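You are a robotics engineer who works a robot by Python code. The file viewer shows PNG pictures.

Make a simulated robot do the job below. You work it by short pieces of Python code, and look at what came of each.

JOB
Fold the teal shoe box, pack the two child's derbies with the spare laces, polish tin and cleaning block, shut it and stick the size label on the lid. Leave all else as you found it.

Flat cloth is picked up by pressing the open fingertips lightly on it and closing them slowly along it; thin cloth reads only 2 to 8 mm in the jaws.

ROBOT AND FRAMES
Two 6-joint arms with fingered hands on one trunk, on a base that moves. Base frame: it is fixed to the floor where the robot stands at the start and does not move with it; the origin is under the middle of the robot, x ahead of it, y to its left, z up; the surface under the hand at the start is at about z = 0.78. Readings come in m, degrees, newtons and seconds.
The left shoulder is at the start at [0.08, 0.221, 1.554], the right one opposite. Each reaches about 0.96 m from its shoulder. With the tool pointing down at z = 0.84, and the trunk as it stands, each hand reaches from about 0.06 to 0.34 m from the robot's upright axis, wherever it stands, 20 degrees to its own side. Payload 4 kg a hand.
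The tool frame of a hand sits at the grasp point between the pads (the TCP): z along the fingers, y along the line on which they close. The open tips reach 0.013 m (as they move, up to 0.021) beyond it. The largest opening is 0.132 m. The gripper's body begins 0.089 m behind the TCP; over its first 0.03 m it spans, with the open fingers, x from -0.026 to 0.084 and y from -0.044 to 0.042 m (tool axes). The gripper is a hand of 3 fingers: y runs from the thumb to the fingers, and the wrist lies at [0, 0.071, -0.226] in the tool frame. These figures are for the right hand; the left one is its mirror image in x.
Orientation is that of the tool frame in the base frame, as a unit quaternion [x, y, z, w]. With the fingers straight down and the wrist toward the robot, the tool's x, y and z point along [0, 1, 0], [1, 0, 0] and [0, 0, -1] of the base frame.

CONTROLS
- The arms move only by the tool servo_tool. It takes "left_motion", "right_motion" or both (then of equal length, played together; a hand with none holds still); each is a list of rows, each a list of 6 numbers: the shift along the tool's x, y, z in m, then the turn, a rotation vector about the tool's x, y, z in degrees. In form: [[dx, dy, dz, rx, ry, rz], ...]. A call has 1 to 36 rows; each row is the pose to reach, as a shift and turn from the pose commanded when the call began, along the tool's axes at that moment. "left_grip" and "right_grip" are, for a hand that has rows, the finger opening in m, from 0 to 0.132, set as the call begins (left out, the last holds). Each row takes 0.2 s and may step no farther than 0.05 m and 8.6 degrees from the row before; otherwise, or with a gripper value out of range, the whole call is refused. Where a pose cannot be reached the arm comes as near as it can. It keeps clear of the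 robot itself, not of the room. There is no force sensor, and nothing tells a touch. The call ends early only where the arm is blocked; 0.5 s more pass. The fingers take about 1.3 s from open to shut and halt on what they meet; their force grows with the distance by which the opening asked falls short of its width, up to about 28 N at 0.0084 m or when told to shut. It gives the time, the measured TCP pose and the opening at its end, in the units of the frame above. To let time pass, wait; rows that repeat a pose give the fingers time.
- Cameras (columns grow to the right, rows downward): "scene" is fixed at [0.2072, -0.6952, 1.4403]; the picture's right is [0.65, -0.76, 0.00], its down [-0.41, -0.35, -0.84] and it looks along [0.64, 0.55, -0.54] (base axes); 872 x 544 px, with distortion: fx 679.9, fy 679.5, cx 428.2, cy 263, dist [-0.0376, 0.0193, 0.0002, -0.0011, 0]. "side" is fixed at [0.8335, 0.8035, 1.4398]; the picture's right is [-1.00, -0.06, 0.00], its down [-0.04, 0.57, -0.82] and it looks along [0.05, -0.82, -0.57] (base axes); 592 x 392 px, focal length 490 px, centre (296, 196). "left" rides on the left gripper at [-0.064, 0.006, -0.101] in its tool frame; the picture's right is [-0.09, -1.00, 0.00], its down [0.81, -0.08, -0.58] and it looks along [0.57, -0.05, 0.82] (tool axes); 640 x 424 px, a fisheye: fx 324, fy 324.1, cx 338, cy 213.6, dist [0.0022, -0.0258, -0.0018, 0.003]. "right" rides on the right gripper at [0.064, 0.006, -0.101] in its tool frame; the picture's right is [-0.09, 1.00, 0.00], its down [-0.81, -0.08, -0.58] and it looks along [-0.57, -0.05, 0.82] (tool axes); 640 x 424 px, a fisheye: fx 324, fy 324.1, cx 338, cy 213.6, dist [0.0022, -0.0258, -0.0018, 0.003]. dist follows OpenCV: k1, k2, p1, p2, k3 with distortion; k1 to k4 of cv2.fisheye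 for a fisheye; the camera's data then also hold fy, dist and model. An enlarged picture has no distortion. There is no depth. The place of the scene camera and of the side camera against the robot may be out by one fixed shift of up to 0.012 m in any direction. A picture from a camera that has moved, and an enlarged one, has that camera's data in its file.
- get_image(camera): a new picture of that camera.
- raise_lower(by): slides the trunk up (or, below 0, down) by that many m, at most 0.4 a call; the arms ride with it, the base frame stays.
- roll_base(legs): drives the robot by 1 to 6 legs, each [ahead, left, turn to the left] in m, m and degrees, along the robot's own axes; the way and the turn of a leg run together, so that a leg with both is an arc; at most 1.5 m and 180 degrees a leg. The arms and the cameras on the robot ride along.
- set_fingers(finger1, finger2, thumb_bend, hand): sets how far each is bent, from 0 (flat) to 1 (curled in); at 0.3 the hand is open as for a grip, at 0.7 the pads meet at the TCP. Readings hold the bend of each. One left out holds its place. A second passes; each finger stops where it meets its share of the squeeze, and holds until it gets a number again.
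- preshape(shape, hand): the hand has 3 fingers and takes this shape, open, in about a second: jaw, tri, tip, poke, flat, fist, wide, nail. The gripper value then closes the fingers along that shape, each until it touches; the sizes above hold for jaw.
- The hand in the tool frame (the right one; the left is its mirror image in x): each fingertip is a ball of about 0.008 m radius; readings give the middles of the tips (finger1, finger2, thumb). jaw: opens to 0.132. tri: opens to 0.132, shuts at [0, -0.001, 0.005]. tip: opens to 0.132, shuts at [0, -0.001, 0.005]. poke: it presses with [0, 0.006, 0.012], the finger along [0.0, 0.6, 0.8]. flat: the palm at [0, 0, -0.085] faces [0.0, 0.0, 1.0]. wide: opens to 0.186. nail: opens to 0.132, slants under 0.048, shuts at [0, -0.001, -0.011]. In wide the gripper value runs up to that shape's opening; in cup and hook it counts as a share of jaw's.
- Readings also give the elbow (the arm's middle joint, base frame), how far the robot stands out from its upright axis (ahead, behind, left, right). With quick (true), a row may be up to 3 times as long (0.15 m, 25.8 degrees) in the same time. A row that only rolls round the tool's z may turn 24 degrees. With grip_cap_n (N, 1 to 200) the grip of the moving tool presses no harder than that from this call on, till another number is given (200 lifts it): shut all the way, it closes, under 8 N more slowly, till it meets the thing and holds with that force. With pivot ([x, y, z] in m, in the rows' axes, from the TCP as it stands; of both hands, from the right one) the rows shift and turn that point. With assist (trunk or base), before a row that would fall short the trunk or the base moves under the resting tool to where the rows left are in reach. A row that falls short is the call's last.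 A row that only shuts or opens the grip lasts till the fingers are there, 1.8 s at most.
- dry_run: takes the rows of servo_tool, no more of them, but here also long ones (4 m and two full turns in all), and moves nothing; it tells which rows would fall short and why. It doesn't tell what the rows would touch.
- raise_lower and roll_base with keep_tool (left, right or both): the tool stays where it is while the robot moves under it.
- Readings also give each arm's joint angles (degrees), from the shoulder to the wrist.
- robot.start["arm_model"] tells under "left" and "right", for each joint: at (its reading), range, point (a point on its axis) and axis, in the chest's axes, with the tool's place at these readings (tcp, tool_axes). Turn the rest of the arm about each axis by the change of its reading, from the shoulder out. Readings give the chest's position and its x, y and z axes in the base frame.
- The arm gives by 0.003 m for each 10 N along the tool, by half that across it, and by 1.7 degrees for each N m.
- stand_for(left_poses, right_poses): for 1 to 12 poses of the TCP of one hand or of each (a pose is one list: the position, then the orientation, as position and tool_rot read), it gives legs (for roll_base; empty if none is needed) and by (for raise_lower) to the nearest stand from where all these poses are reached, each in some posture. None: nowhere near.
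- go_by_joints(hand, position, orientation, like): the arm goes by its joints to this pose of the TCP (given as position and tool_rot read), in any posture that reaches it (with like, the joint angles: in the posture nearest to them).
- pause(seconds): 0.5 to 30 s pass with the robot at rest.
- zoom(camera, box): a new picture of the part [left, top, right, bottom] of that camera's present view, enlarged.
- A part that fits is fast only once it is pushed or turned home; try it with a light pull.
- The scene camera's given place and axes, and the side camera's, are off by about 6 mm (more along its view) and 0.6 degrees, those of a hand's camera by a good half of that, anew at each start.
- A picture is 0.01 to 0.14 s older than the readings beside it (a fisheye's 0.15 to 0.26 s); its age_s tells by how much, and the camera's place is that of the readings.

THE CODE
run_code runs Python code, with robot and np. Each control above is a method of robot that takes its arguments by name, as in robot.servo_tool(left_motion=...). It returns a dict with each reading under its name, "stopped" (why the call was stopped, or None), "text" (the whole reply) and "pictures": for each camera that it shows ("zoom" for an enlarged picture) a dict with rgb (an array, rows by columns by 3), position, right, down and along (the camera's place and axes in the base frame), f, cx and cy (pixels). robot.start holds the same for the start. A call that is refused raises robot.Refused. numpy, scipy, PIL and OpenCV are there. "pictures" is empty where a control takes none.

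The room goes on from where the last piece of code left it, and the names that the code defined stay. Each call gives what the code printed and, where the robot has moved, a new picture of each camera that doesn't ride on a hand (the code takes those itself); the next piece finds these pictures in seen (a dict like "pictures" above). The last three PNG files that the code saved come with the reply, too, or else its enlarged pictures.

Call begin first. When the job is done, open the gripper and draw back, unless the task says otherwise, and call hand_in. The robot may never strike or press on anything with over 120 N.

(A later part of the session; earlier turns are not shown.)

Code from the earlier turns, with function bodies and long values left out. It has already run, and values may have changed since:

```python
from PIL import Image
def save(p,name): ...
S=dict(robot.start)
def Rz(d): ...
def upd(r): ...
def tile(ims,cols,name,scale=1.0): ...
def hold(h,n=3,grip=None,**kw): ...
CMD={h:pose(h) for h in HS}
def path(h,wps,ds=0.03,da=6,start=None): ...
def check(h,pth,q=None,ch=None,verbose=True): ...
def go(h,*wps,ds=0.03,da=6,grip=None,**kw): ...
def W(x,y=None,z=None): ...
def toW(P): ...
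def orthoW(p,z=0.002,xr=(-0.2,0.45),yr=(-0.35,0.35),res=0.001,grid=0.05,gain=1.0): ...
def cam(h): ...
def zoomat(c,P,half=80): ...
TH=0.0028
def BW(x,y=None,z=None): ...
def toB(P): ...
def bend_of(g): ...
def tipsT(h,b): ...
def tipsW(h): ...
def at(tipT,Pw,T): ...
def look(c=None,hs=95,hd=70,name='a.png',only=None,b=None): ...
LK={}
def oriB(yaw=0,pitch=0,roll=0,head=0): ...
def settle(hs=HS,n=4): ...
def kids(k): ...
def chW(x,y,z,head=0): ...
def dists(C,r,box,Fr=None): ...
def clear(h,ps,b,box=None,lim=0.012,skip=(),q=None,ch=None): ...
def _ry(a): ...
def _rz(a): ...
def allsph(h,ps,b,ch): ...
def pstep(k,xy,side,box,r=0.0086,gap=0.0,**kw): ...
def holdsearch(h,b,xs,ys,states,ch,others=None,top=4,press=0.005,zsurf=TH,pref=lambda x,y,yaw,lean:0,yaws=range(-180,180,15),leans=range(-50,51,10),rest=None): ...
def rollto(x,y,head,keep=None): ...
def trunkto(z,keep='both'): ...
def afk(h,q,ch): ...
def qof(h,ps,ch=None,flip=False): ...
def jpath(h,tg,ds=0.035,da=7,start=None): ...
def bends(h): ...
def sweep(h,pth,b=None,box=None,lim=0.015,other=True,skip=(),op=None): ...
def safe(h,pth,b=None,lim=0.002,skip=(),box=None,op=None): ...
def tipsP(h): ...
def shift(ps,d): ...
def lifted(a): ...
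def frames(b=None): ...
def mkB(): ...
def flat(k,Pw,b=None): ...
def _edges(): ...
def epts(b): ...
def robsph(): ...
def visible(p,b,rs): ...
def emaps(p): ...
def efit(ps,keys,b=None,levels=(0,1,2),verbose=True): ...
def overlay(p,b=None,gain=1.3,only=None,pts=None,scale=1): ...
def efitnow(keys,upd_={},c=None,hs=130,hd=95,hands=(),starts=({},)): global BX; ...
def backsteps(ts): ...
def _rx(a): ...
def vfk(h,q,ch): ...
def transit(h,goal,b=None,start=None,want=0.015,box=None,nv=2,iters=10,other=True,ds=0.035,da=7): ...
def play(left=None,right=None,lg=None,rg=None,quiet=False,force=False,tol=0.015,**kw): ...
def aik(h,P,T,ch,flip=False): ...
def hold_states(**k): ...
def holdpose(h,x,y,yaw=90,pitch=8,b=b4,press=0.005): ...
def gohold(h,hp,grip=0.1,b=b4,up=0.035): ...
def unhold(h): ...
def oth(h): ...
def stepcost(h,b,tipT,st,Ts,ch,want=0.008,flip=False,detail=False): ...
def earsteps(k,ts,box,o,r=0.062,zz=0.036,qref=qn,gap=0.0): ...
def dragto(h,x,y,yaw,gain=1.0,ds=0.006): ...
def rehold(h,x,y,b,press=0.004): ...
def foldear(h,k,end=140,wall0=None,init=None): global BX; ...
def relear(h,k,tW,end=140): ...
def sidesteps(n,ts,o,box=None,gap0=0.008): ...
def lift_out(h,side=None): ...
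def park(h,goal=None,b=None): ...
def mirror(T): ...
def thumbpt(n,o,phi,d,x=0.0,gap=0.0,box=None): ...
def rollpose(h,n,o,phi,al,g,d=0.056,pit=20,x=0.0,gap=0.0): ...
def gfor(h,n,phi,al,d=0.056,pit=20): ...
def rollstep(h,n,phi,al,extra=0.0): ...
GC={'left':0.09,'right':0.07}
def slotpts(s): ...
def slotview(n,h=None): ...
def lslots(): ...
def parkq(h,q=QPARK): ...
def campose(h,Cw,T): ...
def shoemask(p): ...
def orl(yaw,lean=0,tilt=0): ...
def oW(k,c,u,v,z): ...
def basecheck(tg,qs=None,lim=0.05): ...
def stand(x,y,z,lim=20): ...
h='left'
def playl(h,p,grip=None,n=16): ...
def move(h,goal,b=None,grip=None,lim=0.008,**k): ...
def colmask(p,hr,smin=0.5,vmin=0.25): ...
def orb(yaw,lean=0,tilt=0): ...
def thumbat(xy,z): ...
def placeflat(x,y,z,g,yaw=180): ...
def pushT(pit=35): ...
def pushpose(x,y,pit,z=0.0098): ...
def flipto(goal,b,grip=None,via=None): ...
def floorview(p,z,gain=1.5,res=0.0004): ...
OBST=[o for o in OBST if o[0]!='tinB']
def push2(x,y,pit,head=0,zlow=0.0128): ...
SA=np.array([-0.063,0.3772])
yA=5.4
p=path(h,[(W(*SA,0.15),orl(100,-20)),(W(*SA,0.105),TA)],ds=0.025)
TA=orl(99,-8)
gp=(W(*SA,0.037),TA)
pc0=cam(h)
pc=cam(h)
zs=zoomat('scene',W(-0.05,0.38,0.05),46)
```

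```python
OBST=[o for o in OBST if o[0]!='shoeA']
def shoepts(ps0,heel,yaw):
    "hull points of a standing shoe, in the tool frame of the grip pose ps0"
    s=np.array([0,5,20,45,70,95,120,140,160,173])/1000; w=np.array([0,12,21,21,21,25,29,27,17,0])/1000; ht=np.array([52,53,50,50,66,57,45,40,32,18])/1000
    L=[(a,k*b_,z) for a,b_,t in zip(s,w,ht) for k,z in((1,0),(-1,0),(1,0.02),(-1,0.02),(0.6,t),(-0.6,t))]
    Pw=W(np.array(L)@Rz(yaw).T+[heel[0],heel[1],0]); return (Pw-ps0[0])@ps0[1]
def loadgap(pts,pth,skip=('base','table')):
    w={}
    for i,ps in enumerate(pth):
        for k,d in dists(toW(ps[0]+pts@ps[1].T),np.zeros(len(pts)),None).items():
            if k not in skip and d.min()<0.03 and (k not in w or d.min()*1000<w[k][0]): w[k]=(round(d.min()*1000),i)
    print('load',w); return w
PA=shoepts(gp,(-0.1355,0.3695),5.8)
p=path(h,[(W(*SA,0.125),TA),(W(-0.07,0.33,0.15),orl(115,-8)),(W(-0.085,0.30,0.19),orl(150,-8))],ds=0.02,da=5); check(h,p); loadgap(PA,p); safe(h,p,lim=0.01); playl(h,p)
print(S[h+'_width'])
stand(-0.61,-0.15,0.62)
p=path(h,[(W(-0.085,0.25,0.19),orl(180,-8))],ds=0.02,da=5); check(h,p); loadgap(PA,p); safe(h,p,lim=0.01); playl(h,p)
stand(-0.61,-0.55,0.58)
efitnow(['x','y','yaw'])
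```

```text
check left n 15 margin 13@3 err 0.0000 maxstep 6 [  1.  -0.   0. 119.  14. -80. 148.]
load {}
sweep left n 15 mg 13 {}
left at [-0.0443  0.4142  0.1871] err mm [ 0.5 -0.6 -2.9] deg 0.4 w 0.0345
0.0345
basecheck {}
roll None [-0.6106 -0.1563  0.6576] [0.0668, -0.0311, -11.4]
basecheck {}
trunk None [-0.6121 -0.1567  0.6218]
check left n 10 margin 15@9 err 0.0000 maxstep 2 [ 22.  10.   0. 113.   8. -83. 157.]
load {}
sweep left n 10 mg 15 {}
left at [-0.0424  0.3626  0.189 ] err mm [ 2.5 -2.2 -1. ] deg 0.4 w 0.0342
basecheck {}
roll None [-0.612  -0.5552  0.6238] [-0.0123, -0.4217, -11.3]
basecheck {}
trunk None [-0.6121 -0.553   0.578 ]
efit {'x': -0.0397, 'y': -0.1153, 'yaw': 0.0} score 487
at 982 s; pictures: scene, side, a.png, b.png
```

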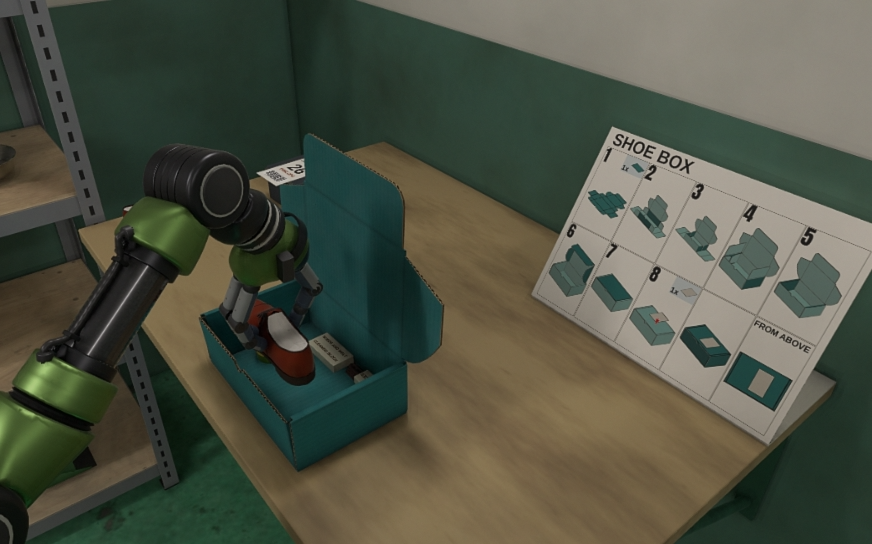

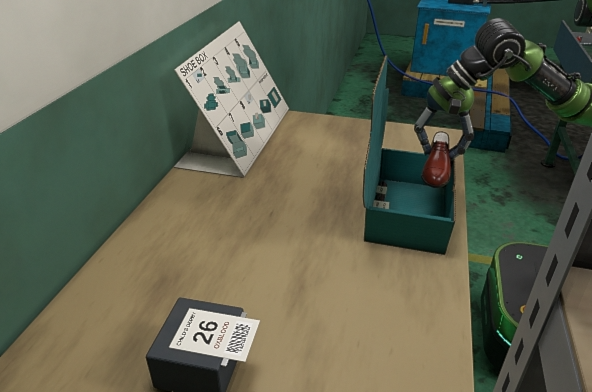

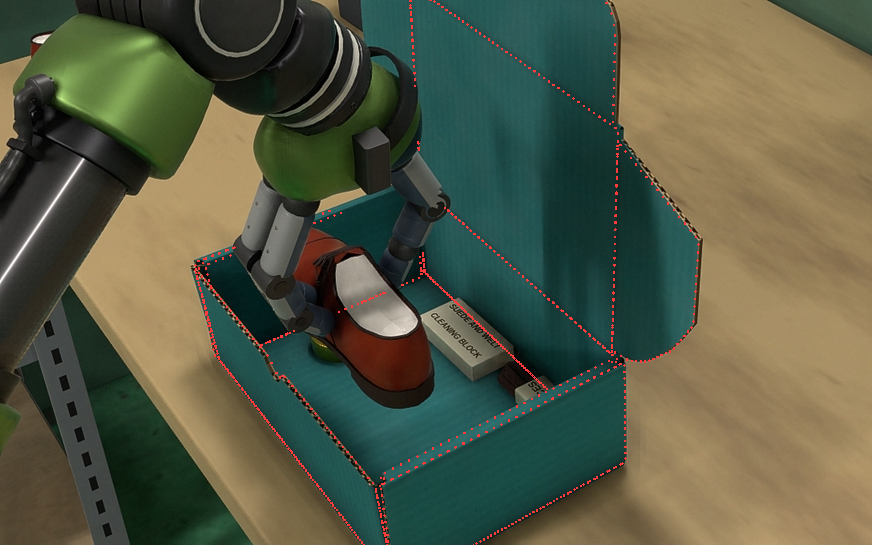

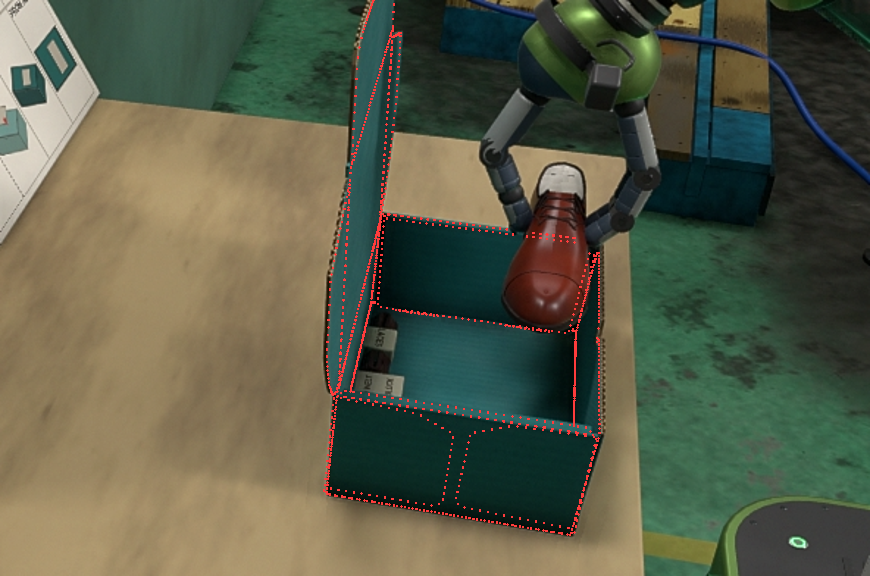

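```python
Tp_=orb(186,-8); dn=(BW(-0.021,-0.034,0.037+TH+0.0005),Tp_)
sb=toB(dn[0]+PA@dn[1].T); print(sb.min(0).round(4),sb.max(0).round(4),'to tin',np.hypot(sb[:,0]+0.005,sb[:,1]-0.086).min()-0.0225)
p=path(h,[shift(dn,[0.004,0,0.10]),shift(dn,[0.002,0,0.02])],ds=0.012,da=3); check(h,p+[dn]); loadgap(PA,p+[dn]); sweep(h,p+[dn],(bend_of(0.043),)*3)
playl(h,p); settle(h,2); upd(robot.pause(seconds=0.5))
pts_=[CMD[h][0]+v@CMD[h][1].T for v in PA]
look(); LK['left']=cam(h); overlay(LK['side'],pts=pts_,scale=1.47).save('b.png'); overlay(LK['left'],pts=pts_).save('c.png')
```

```text
[-0.0519 -0.1068  0.0033] [0.006  0.066  0.0693] to tin 0.006187150228523355
check left n 11 margin 8@2 err 0.0002 maxstep 3 [ 19.   9.   0.  96.   3. -64. 163.]
load {'sR': (14, 5), 'iR': (11, 10), 'oR': (20, 10), 'eFR': (17, 10), 'eBR': (23, 5), 'F': (29, 10)}
sweep left n 11 mg 8 {'F': (3, 'f1.1', 10)}
left at [-0.0187 -0.0331  0.0579] err mm [ 0.3  0.9 -2.4] deg 0.3 w 0.0346
settle {'left': [-0.3, 0.3, -1.5]}
at 987 s; pictures: scene, side, a.png, b.png, c.png
```

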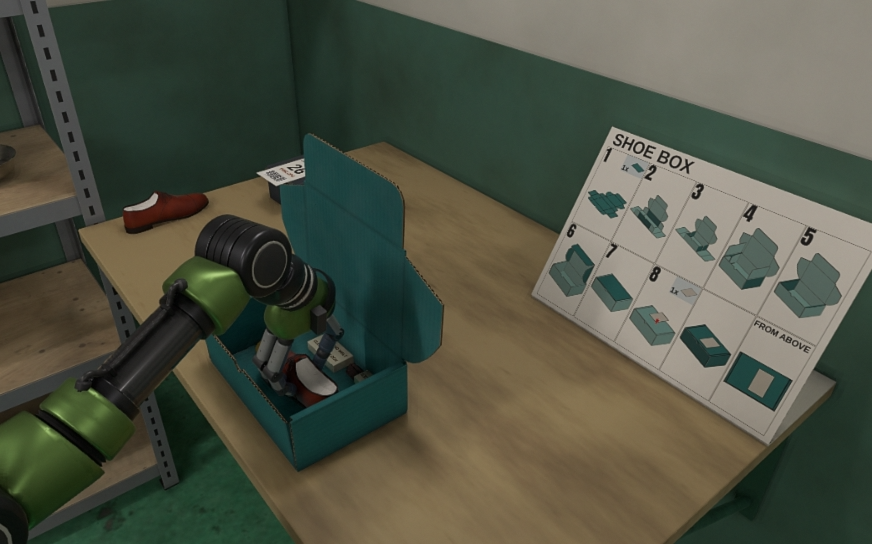

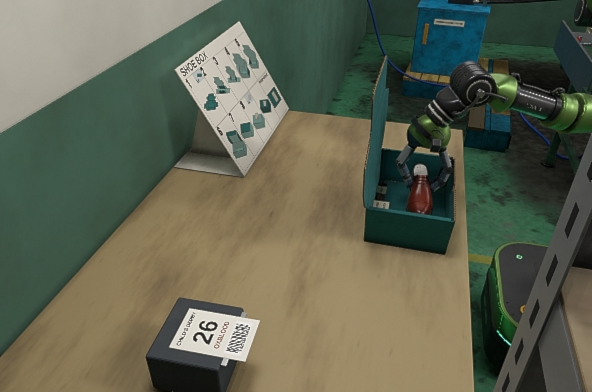

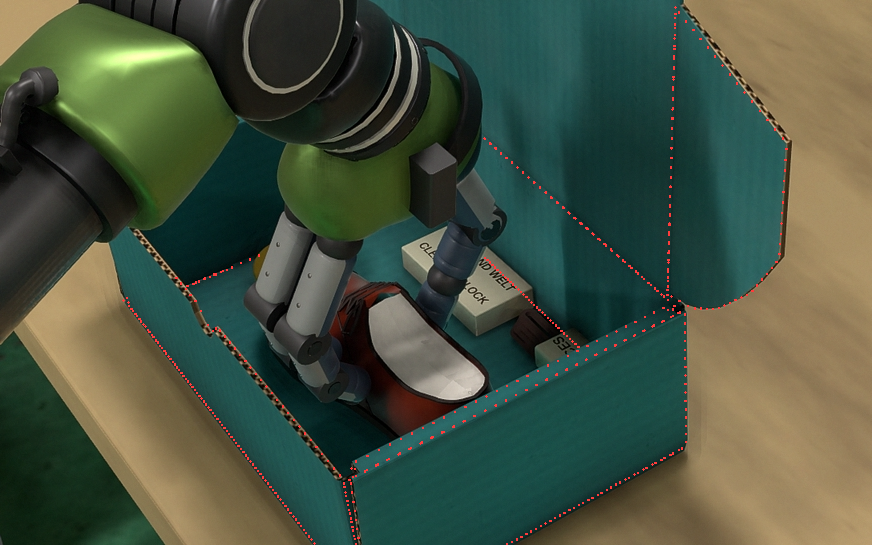

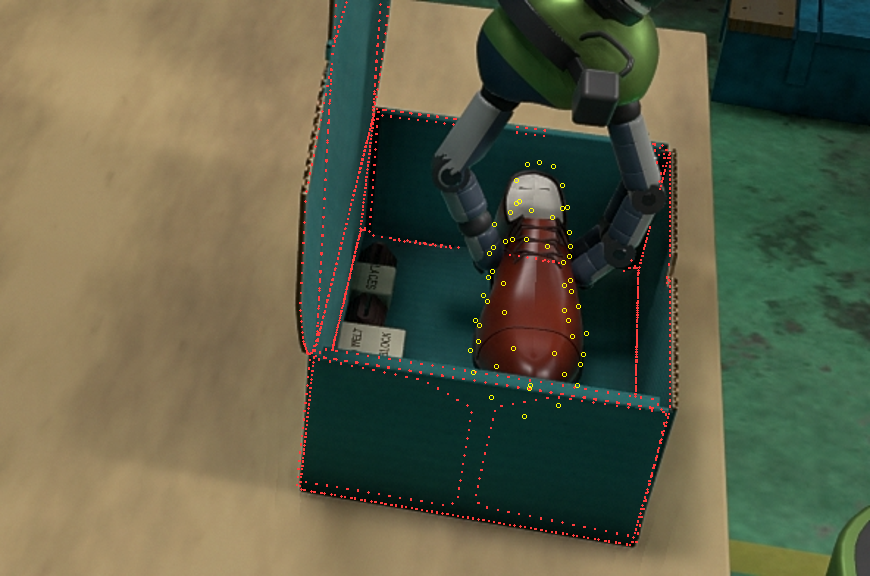

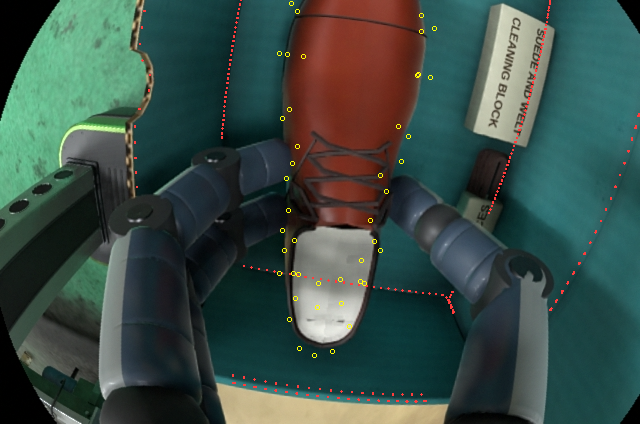

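```python
go(h,dn,ds=0.005); hold(h,4,0.044); GC[h]=0.044; print(S[h+'_width'],toB(tipsP(h)).round(4))
go(h,shift(dn,[0,0,0.02]),ds=0.007,quiet=True); go(h,shift(dn,[0.002,0,0.08]),ds=0.015,quiet=True)
hold(h,4,0.10); GC[h]=0.1
go(h,(BW(-0.035,-0.04,0.135),orb(180,-25)),quiet=True); upd(robot.pause(seconds=0.5))
efitnow(['x','y','yaw'],hands=('left',))
tile([floorview(LK['left'],0.012),floorview(LK['left'],0.052)],2,'c.png'); print(toB(LK['left']['position']))
```

```text
left at [-0.0215 -0.0346  0.0399] err mm [-0.5 -0.6 -0.4] deg 0.3 w 0.0346
0.0433 [[-0.0527 -0.0246  0.0362]
 [-0.0496 -0.0488  0.0333]
 [ 0.0085 -0.0299  0.0353]]
efit {'x': -0.0397, 'y': -0.1163, 'yaw': -0.0} score 587
[-0.0401 -0.0258  0.2506]
at 997 s; pictures: scene, side, a.png, b.png, c.png
```

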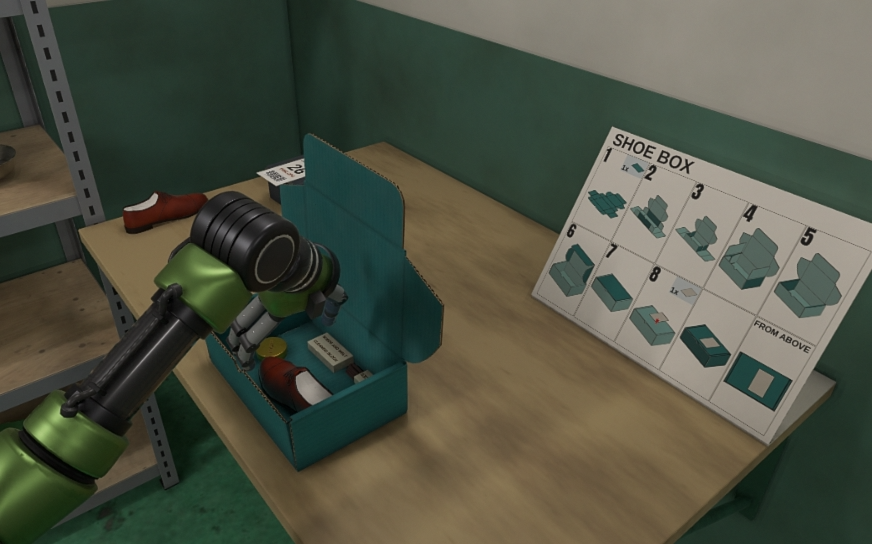

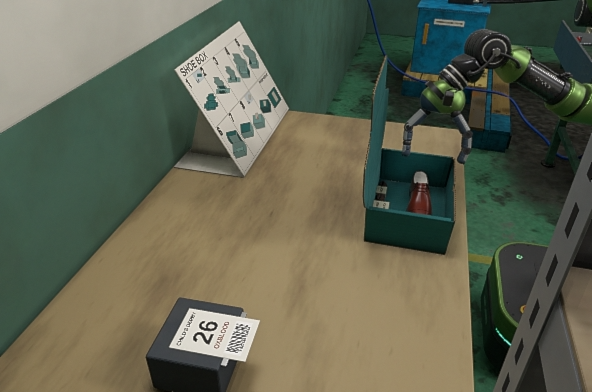

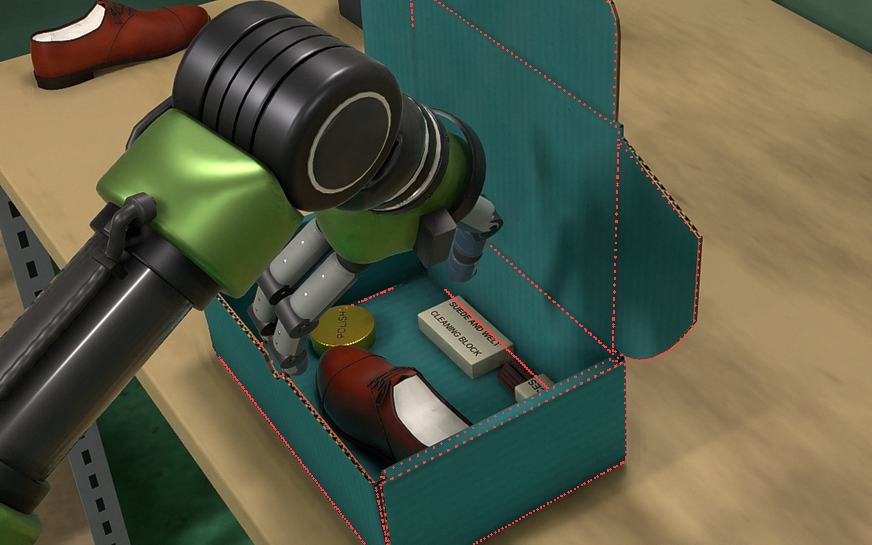

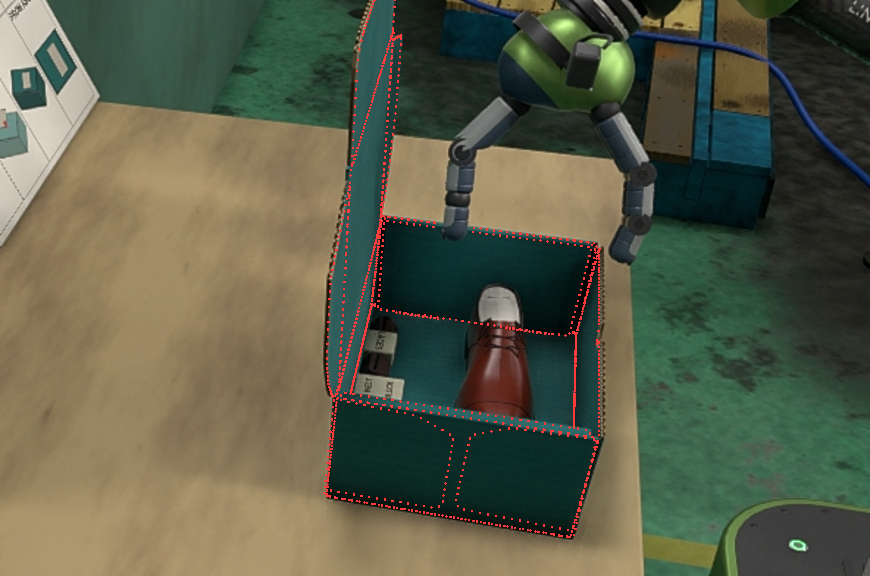

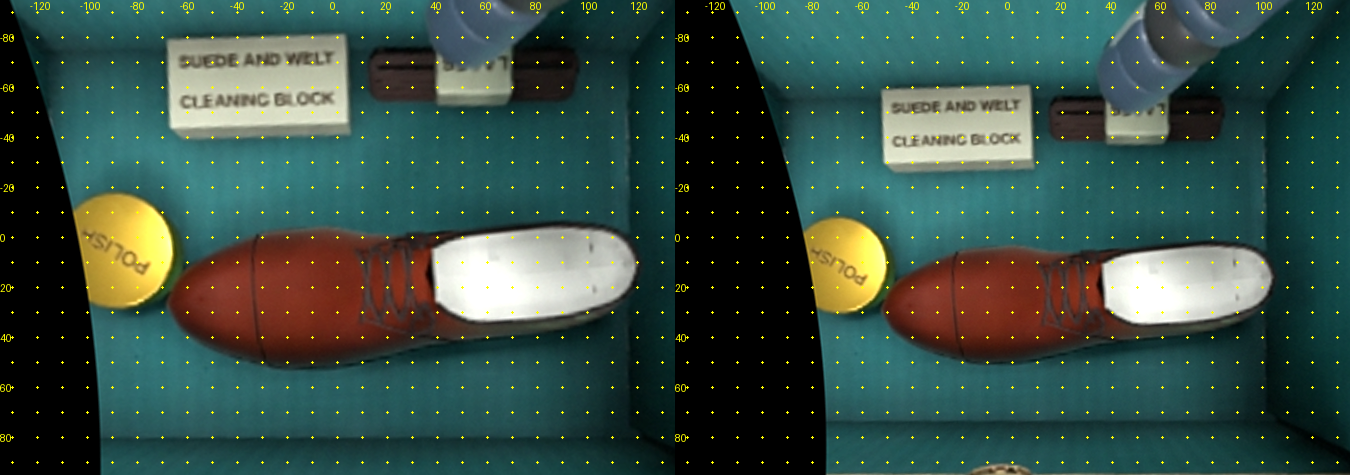

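```python
g3=0.116; b3_=(bend_of(g3),)*3; t3=tipsT(h,b3_); T3=orb(180,-3)
def th3(x,y,z): return at(t3[2],BW(x,y,z),T3)
a=th3(0.0155,-0.040,0.0165); e=th3(-0.0165,-0.036,0.0165)
hold(h,2,g3); GC[h]=g3
p=path(h,[shift(a,[-0.002,0,0.095]),shift(a,[-0.001,0,0.03])],ds=0.015); safe(h,p+[a,e],b3_,lim=0.002,skip=('base','table'))
playl(h,p); settle(h,2); go(h,a,ds=0.01); print(toB(tipsP(h)).round(4))
go(h,e,ds=0.003); print(toB(tipsP(h)).round(4))
go(h,shift(e,[0.012,0,0.003]),shift(e,[0.016,0,0.10]),ds=0.012,quiet=True)
go(h,(BW(-0.035,-0.04,0.135),orb(180,-25)),quiet=True); upd(robot.pause(seconds=0.5))
efitnow(['x','y','yaw'],hands=('left',))
tile([floorview(LK['left'],0.012),floorview(LK['left'],0.052)],2,'c.png'); print(toB(LK['left']['position']))
```

```text
sweep left n 11 mg 14 {'F': (1, 'f2.1', 9)}
Traceback (most recent call last):
  File "code164", line 5, in <module>
    p=path(h,[shift(a,[-0.002,0,0.095]),shift(a,[-0.001,0,0.03])],ds=0.015); safe(h,p+[a,e],b3_,lim=0.002,skip=('base','table'))
                                                                             ~~~~^^^^^^^^^^^^^^^^^^^^^^^^^^^^^^^^^^^^^^^^^^^^^^^
  File "code40", line 35, in safe
    if any(v[0]<lim*1000 for v in w.values()): raise Halt('too close')
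                                               ^^^^^^^^^^^^^^^^^^^^^^^
Halt: too close
at 997 s; pictures: scene, side
```

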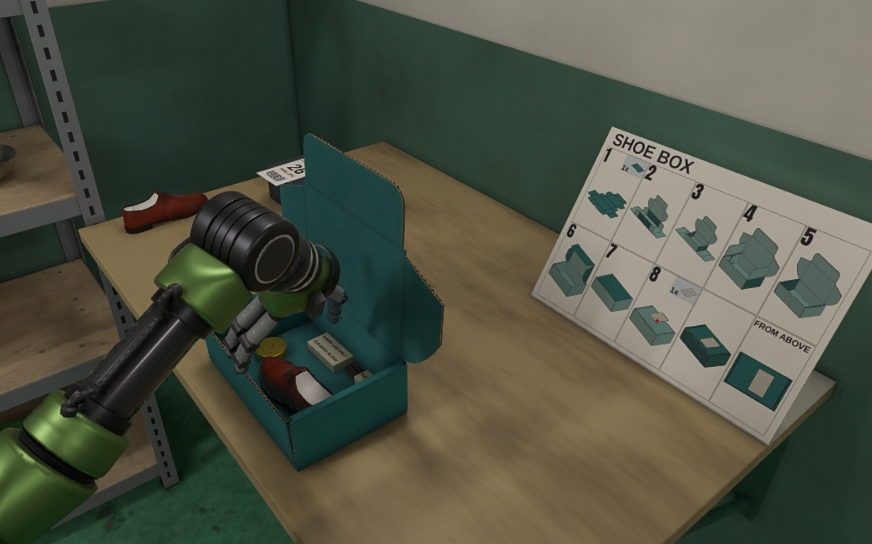

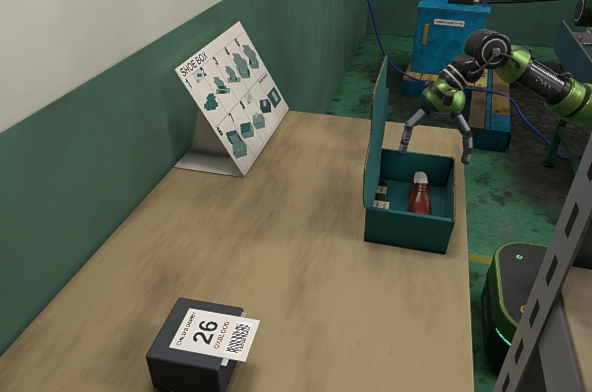

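```python
g3=0.121; b3_=(bend_of(g3),)*3; t3=tipsT(h,b3_); T3=orb(180,0)
a=th3(0.0165,-0.040,0.019); e=th3(-0.0155,-0.036,0.018)
hold(h,2,g3); GC[h]=g3
p=path(h,[shift(a,[-0.002,0,0.095]),shift(a,[-0.001,0,0.03])],ds=0.015); safe(h,p+[a,e],b3_,lim=0.002,skip=('base','table'))
playl(h,p); settle(h,2); go(h,a,ds=0.01); print(toB(tipsP(h)).round(4))
go(h,e,ds=0.003); print(toB(tipsP(h)).round(4))
go(h,shift(e,[0.012,0,0.003]),shift(e,[0.016,0,0.10]),ds=0.012,quiet=True)
go(h,(BW(-0.035,-0.04,0.135),orb(180,-25)),quiet=True); upd(robot.pause(seconds=0.5))
efitnow(['x','y','yaw'],hands=('left',))
tile([floorview(LK['left'],0.012),floorview(LK['left'],0.052)],2,'c.png'); print(toB(LK['left']['position']))
```

```text
sweep left n 12 mg 14 {'F': (4, 'f1.1', 10)}
left at [-0.0539 -0.0393  0.0525] err mm [-0.1  0.7 -0.5] deg 0.5 w 0.1219
settle {'left': [0.5, -0.5, -1.8]}
left at [-0.0515 -0.04    0.0234] err mm [ 1.3 -0.   0.4] deg 0.2 w 0.1219
[[-0.1209 -0.0281  0.0184]
 [-0.1199 -0.0526  0.0181]
 [ 0.0187 -0.0403  0.0189]]
left at [-0.085  -0.0376  0.0224] err mm [-0.1 -1.6  0.4] deg 0.2 w 0.1204
[[-0.1544 -0.0257  0.0174]
 [-0.1534 -0.0502  0.0171]
 [-0.0162 -0.0372  0.018 ]]
efit {'x': -0.0397, 'y': -0.116, 'yaw': -0.0} score 569
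[-0.0404 -0.0262  0.2546]
at 1012 s; pictures: scene, side, a.png, b.png, c.png
```

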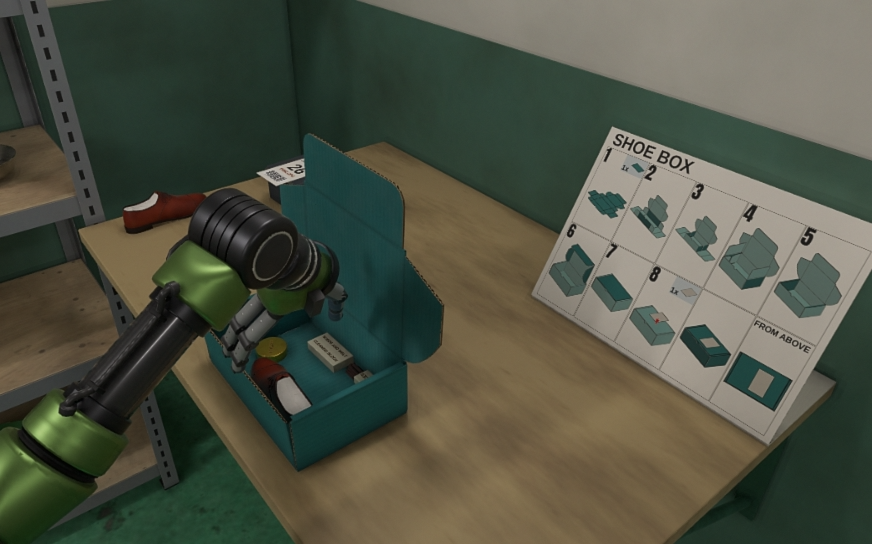

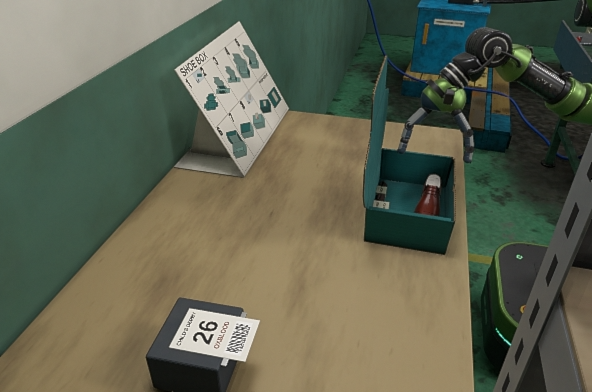

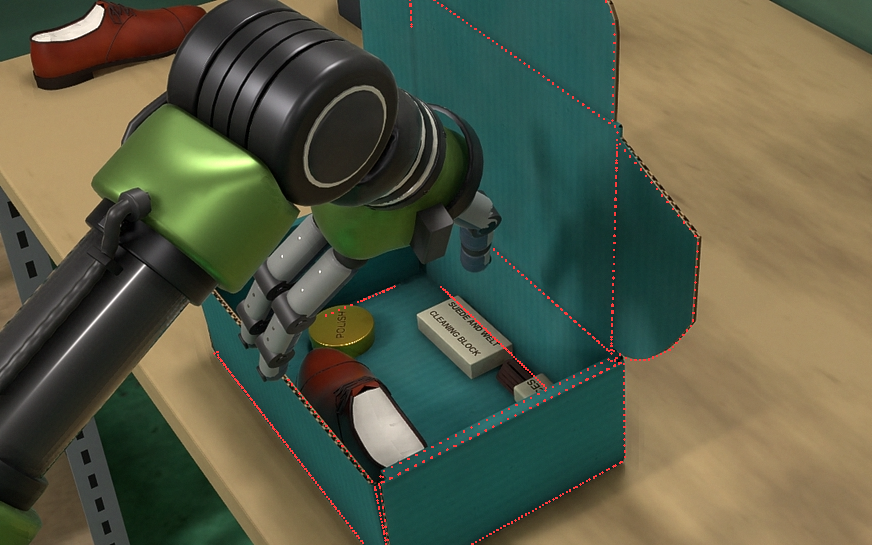

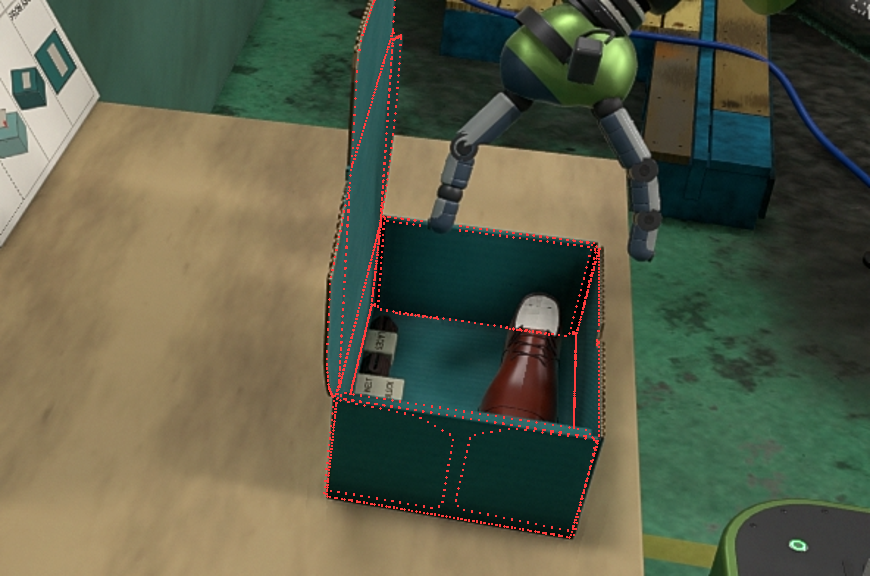

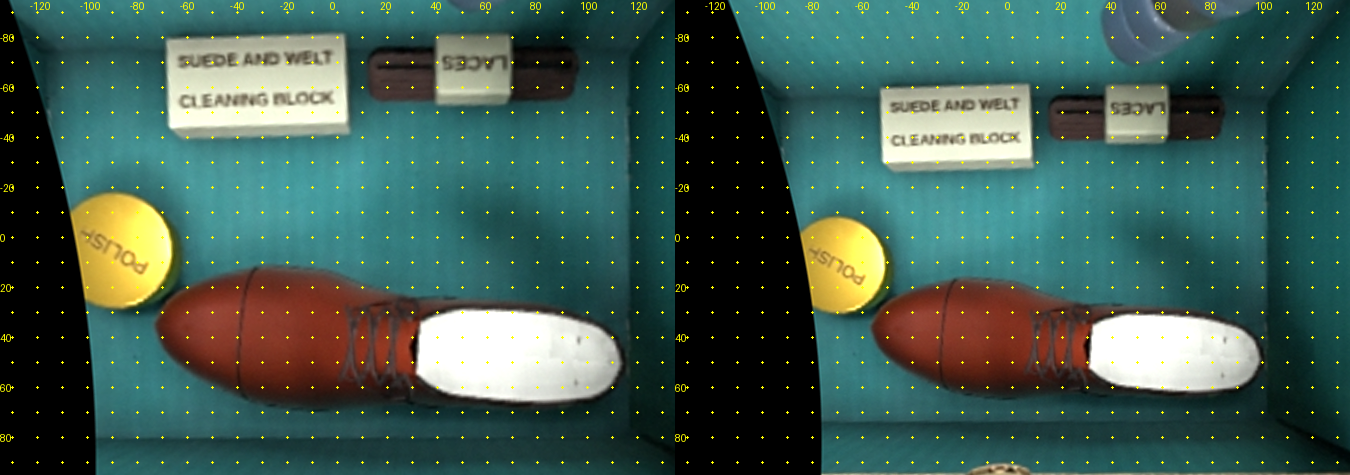

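```python
a=th3(0.001,-0.004,0.018); e=th3(-0.0140,-0.004,0.018)
p=path(h,[shift(a,[0,0,0.095]),shift(a,[0,0,0.03])],ds=0.015); safe(h,p+[a,e],b3_,lim=0.002,skip=('base','table'))
playl(h,p); settle(h,2); go(h,a,ds=0.01); go(h,e,ds=0.003); print(toB(tipsP(h)).round(4))
go(h,shift(e,[0.012,0,0.003]),shift(e,[0.016,0,0.10]),ds=0.012,quiet=True)
go(h,(BW(-0.035,-0.04,0.135),orb(180,-25)),quiet=True); upd(robot.pause(seconds=0.5))
efitnow(['x','y','yaw'],hands=('left',))
tile([floorview(LK['left'],0.012),floorview(LK['left'],0.052)],2,'c.png'); print(toB(LK['left']['position']))
```

```text
sweep left n 12 mg 15 {}
left at [-0.068  -0.0044  0.0519] err mm [ 0.4 -0.4 -0.1] deg 0.4 w 0.1204
settle {'left': [-0.5, 0.1, -0.0]}
left at [-0.0685 -0.0053  0.0217] err mm [-0.2 -1.3 -0.3] deg 0.4 w 0.1204
left at [-0.0825 -0.0038  0.0222] err mm [0.8 0.2 0.2] deg 0.5 w 0.122
[[-0.1518  0.0083  0.0171]
 [-0.1509 -0.0162  0.0166]
 [-0.0118 -0.0034  0.0183]]
efit {'x': -0.0397, 'y': -0.116, 'yaw': -0.0} score 565
[-0.0398 -0.0276  0.2548]
at 1023 s; pictures: scene, side, a.png, b.png, c.png
```

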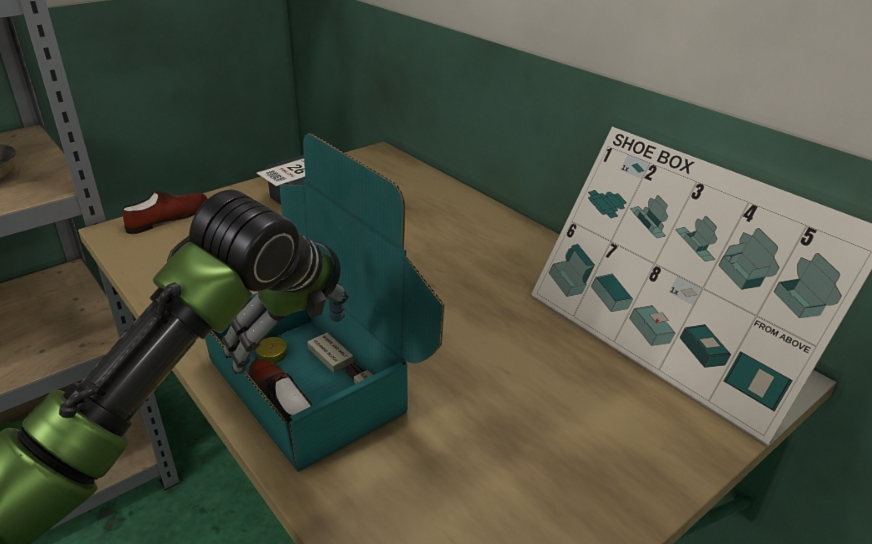

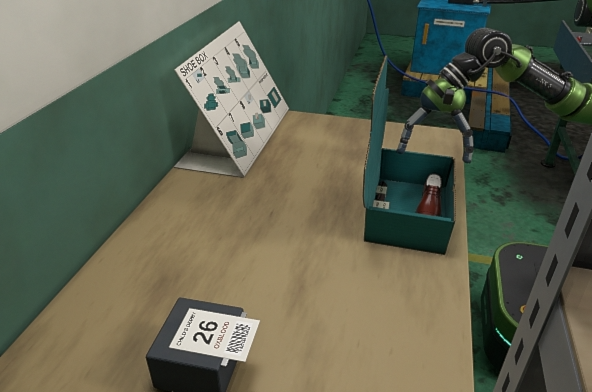

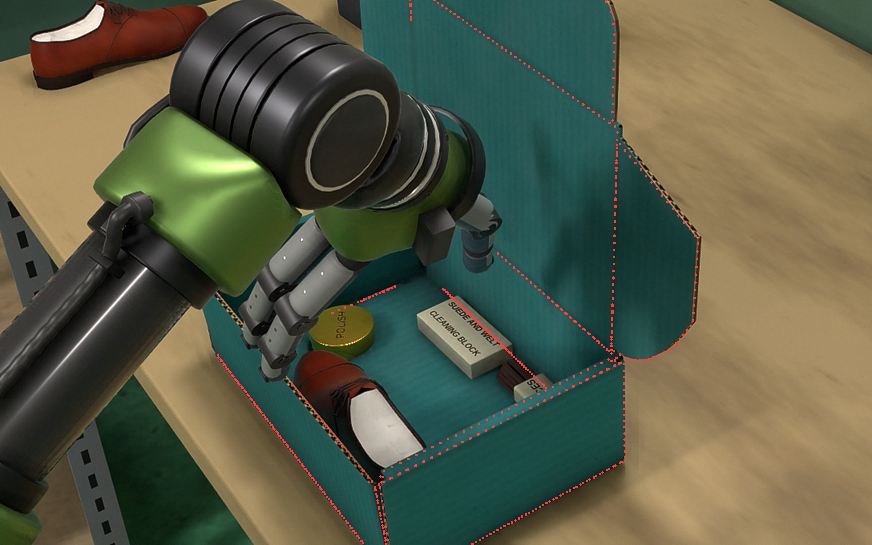

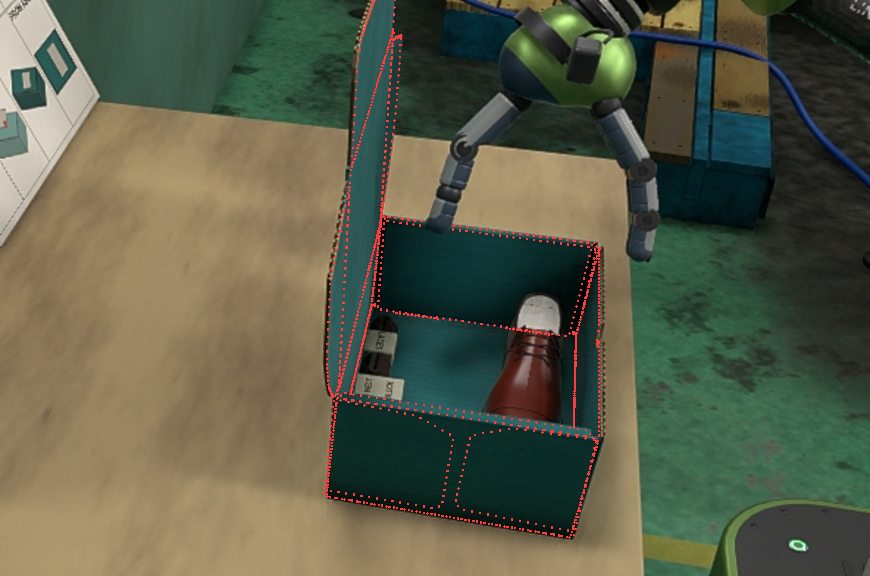

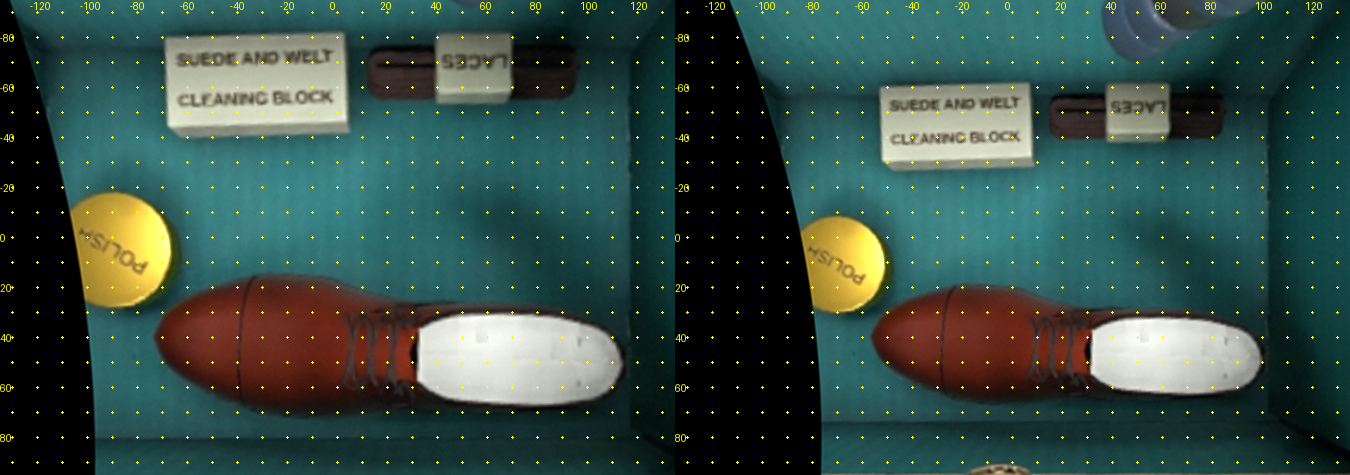

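```python
SB=np.array([-0.044,0.4778]); TB=orl(276,0); cs=(-0.61,0.08,0.62); ch=chW(*cs)
for z in(0.039,0.11,0.15):
    ps=(W(*SB,z),TB); q,m=qof(h,ps,ch); print(q.round(),round(m),clear(h,ps,(bend_of(0.06),)*3,None,0.05,q=q,ch=ch,skip=('shoeB','table')))
p=path(h,[(BW(-0.05,-0.03,0.18),orb(170,-10))]); safe(h,p,lim=0.01); playl(h,p,0.06)
stand(-0.62,-0.2,0.62)
flipto((W(-0.06,0.14,0.2),orl(250,5)),(bend_of(0.06),)*3,via=(W(-0.10,0.16,0.24),orl(130)))
stand(*cs)
p=path(h,[(W(-0.044,0.45,0.16),orl(270,12)),(W(*SB,0.11),TB)],ds=0.025); check(h,p); safe(h,p,(bend_of(0.07),)*3,lim=0.01); playl(h,p,0.07); settle(h,2); upd(robot.pause(seconds=0.5))
pc=cam(h); save(pc,'b.png'); tile([orthoW(pc,z,(-0.11,0.09),(0.43,0.53),0.0003,0.01,1.3) for z in(0.012,0.035,0.05)],3,'a.png'); print(toW(pc['position']))
```

```text
[ 12.  20.   0.  73. -40. -89. -97.] 26 {'shelf': (26, 'th.1')}
[  12.   21.    0.   84.  -40.  -98. -104.] 17 {'shelf': (26, 'th.1')}
[  12.   22.    0.   89.  -41. -102. -108.] 13 {'shelf': (26, 'th.1')}
sweep left n 4 mg 18 {}
left at [-0.0492 -0.0303  0.1818] err mm [ 0.8 -0.3  1.8] deg 0.4 w 0.0591
basecheck {}
trunk None [-0.611  -0.555   0.6179]
basecheck {}
roll None [-0.6229 -0.2055  0.6174] [0.045, -0.0785, -11.1]
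sweep left n 44 mg 4 {}
left at [-0.0189  0.2581  0.2004] err mm [1.5 2.2 0.4] deg 0.3 w 0.0598
basecheck {}
roll None [-0.6116  0.0803  0.6187] [0.1153, 0.2047, -11.5]
check left n 7 margin 17@6 err 0.0000 maxstep 7 [  12.   21.    0.   84.  -40.  -98. -104.]
sweep left n 7 mg 17 {}
left at [-0.0047  0.5933  0.1112] err mm [ 0.1 -0.5  1.2] deg 0.1 w 0.0687
settle {'left': [-1.2, -1.1, 0.2]}
[-0.1059  0.466   0.2112]
at 1047 s; pictures: scene, side, b.png, a.png
```

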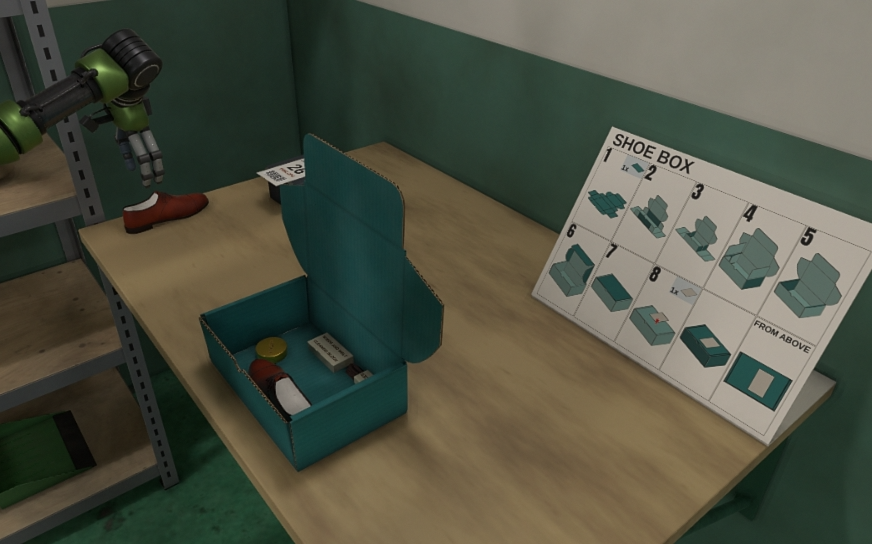

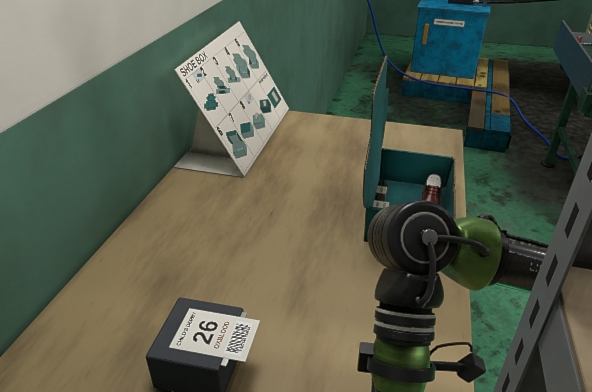

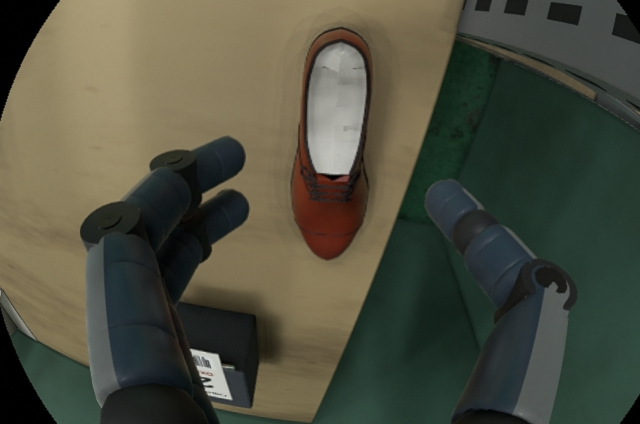

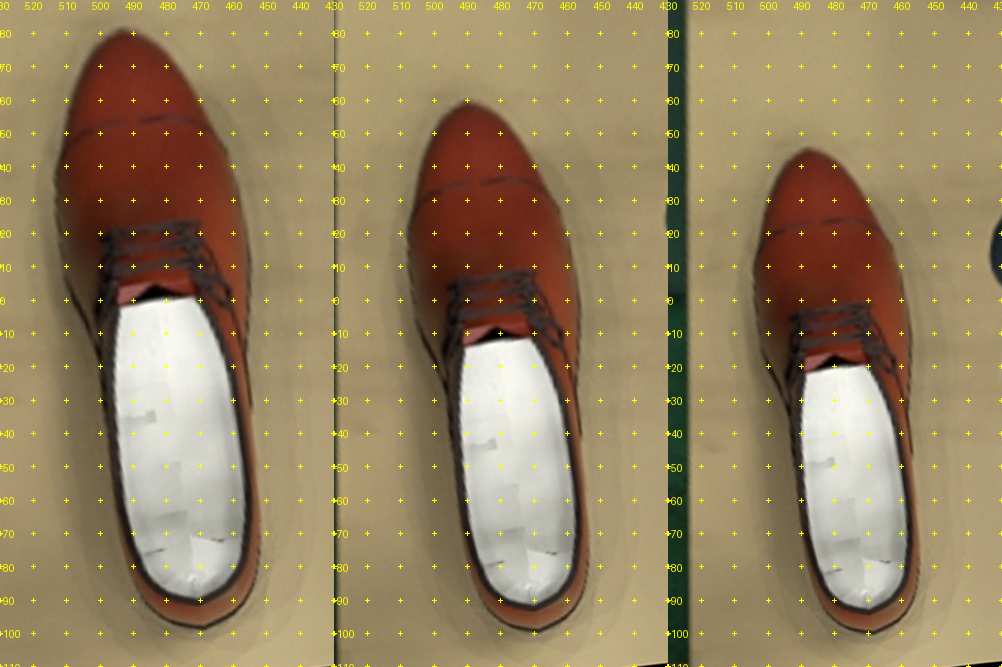

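```python
SB=np.array([-0.043,0.4757]); TB=orl(274,0); gp=(W(*SB,0.0385),TB)
hold(h,3,0.06); GC[h]=0.06
go(h,(W(*SB,0.08),TB),gp,ds=0.012); print(tipsW(h).round(4))
hold(h,8,0.0,grip_cap_n=18); print('w',S[h+'_width'],tipsW(h).round(4))
pc0=cam(h)
go(h,(W(*SB,0.062),TB),ds=0.005); print('w',S[h+'_width']); upd(robot.pause(seconds=0.8))
pc=cam(h); tile([Image.fromarray(np.asarray(q_['rgb']).astype(np.uint8)) for q_ in(pc0,pc)],2,'a.png'); zs=zoomat('scene',W(-0.01,0.48,0.05),46)
PB=shoepts(gp,(-0.0985,0.470),7.0); overlay(zs,gain=1.6,only=['base'],pts=[CMD[h][0]+v@CMD[h][1].T for v in PB]).save('b.png')
tile([orthoW(pc0,z,(-0.11,0.09),(0.43,0.53),0.0003,0.01,1.3) for z in(0.012,0.035,0.05)],3,'c.png')
```

```text
left at [-0.0038  0.5922  0.0383] err mm [-0.1  0.5 -0.2] deg 0.3 w 0.0595
[[-0.0525  0.4388  0.0334]
 [-0.0282  0.4402  0.0331]
 [-0.0462  0.515   0.0345]]
w 0.0328 [[-0.053   0.4528  0.0334]
 [-0.0291  0.4523  0.0336]
 [-0.0458  0.4998  0.036 ]]
left at [-0.003   0.5925  0.0629] err mm [0.8 0.8 0.9] deg 0.4 w 0.0328
w 0.0328
at 1055 s; pictures: scene, side, a.png, b.png, c.png
```

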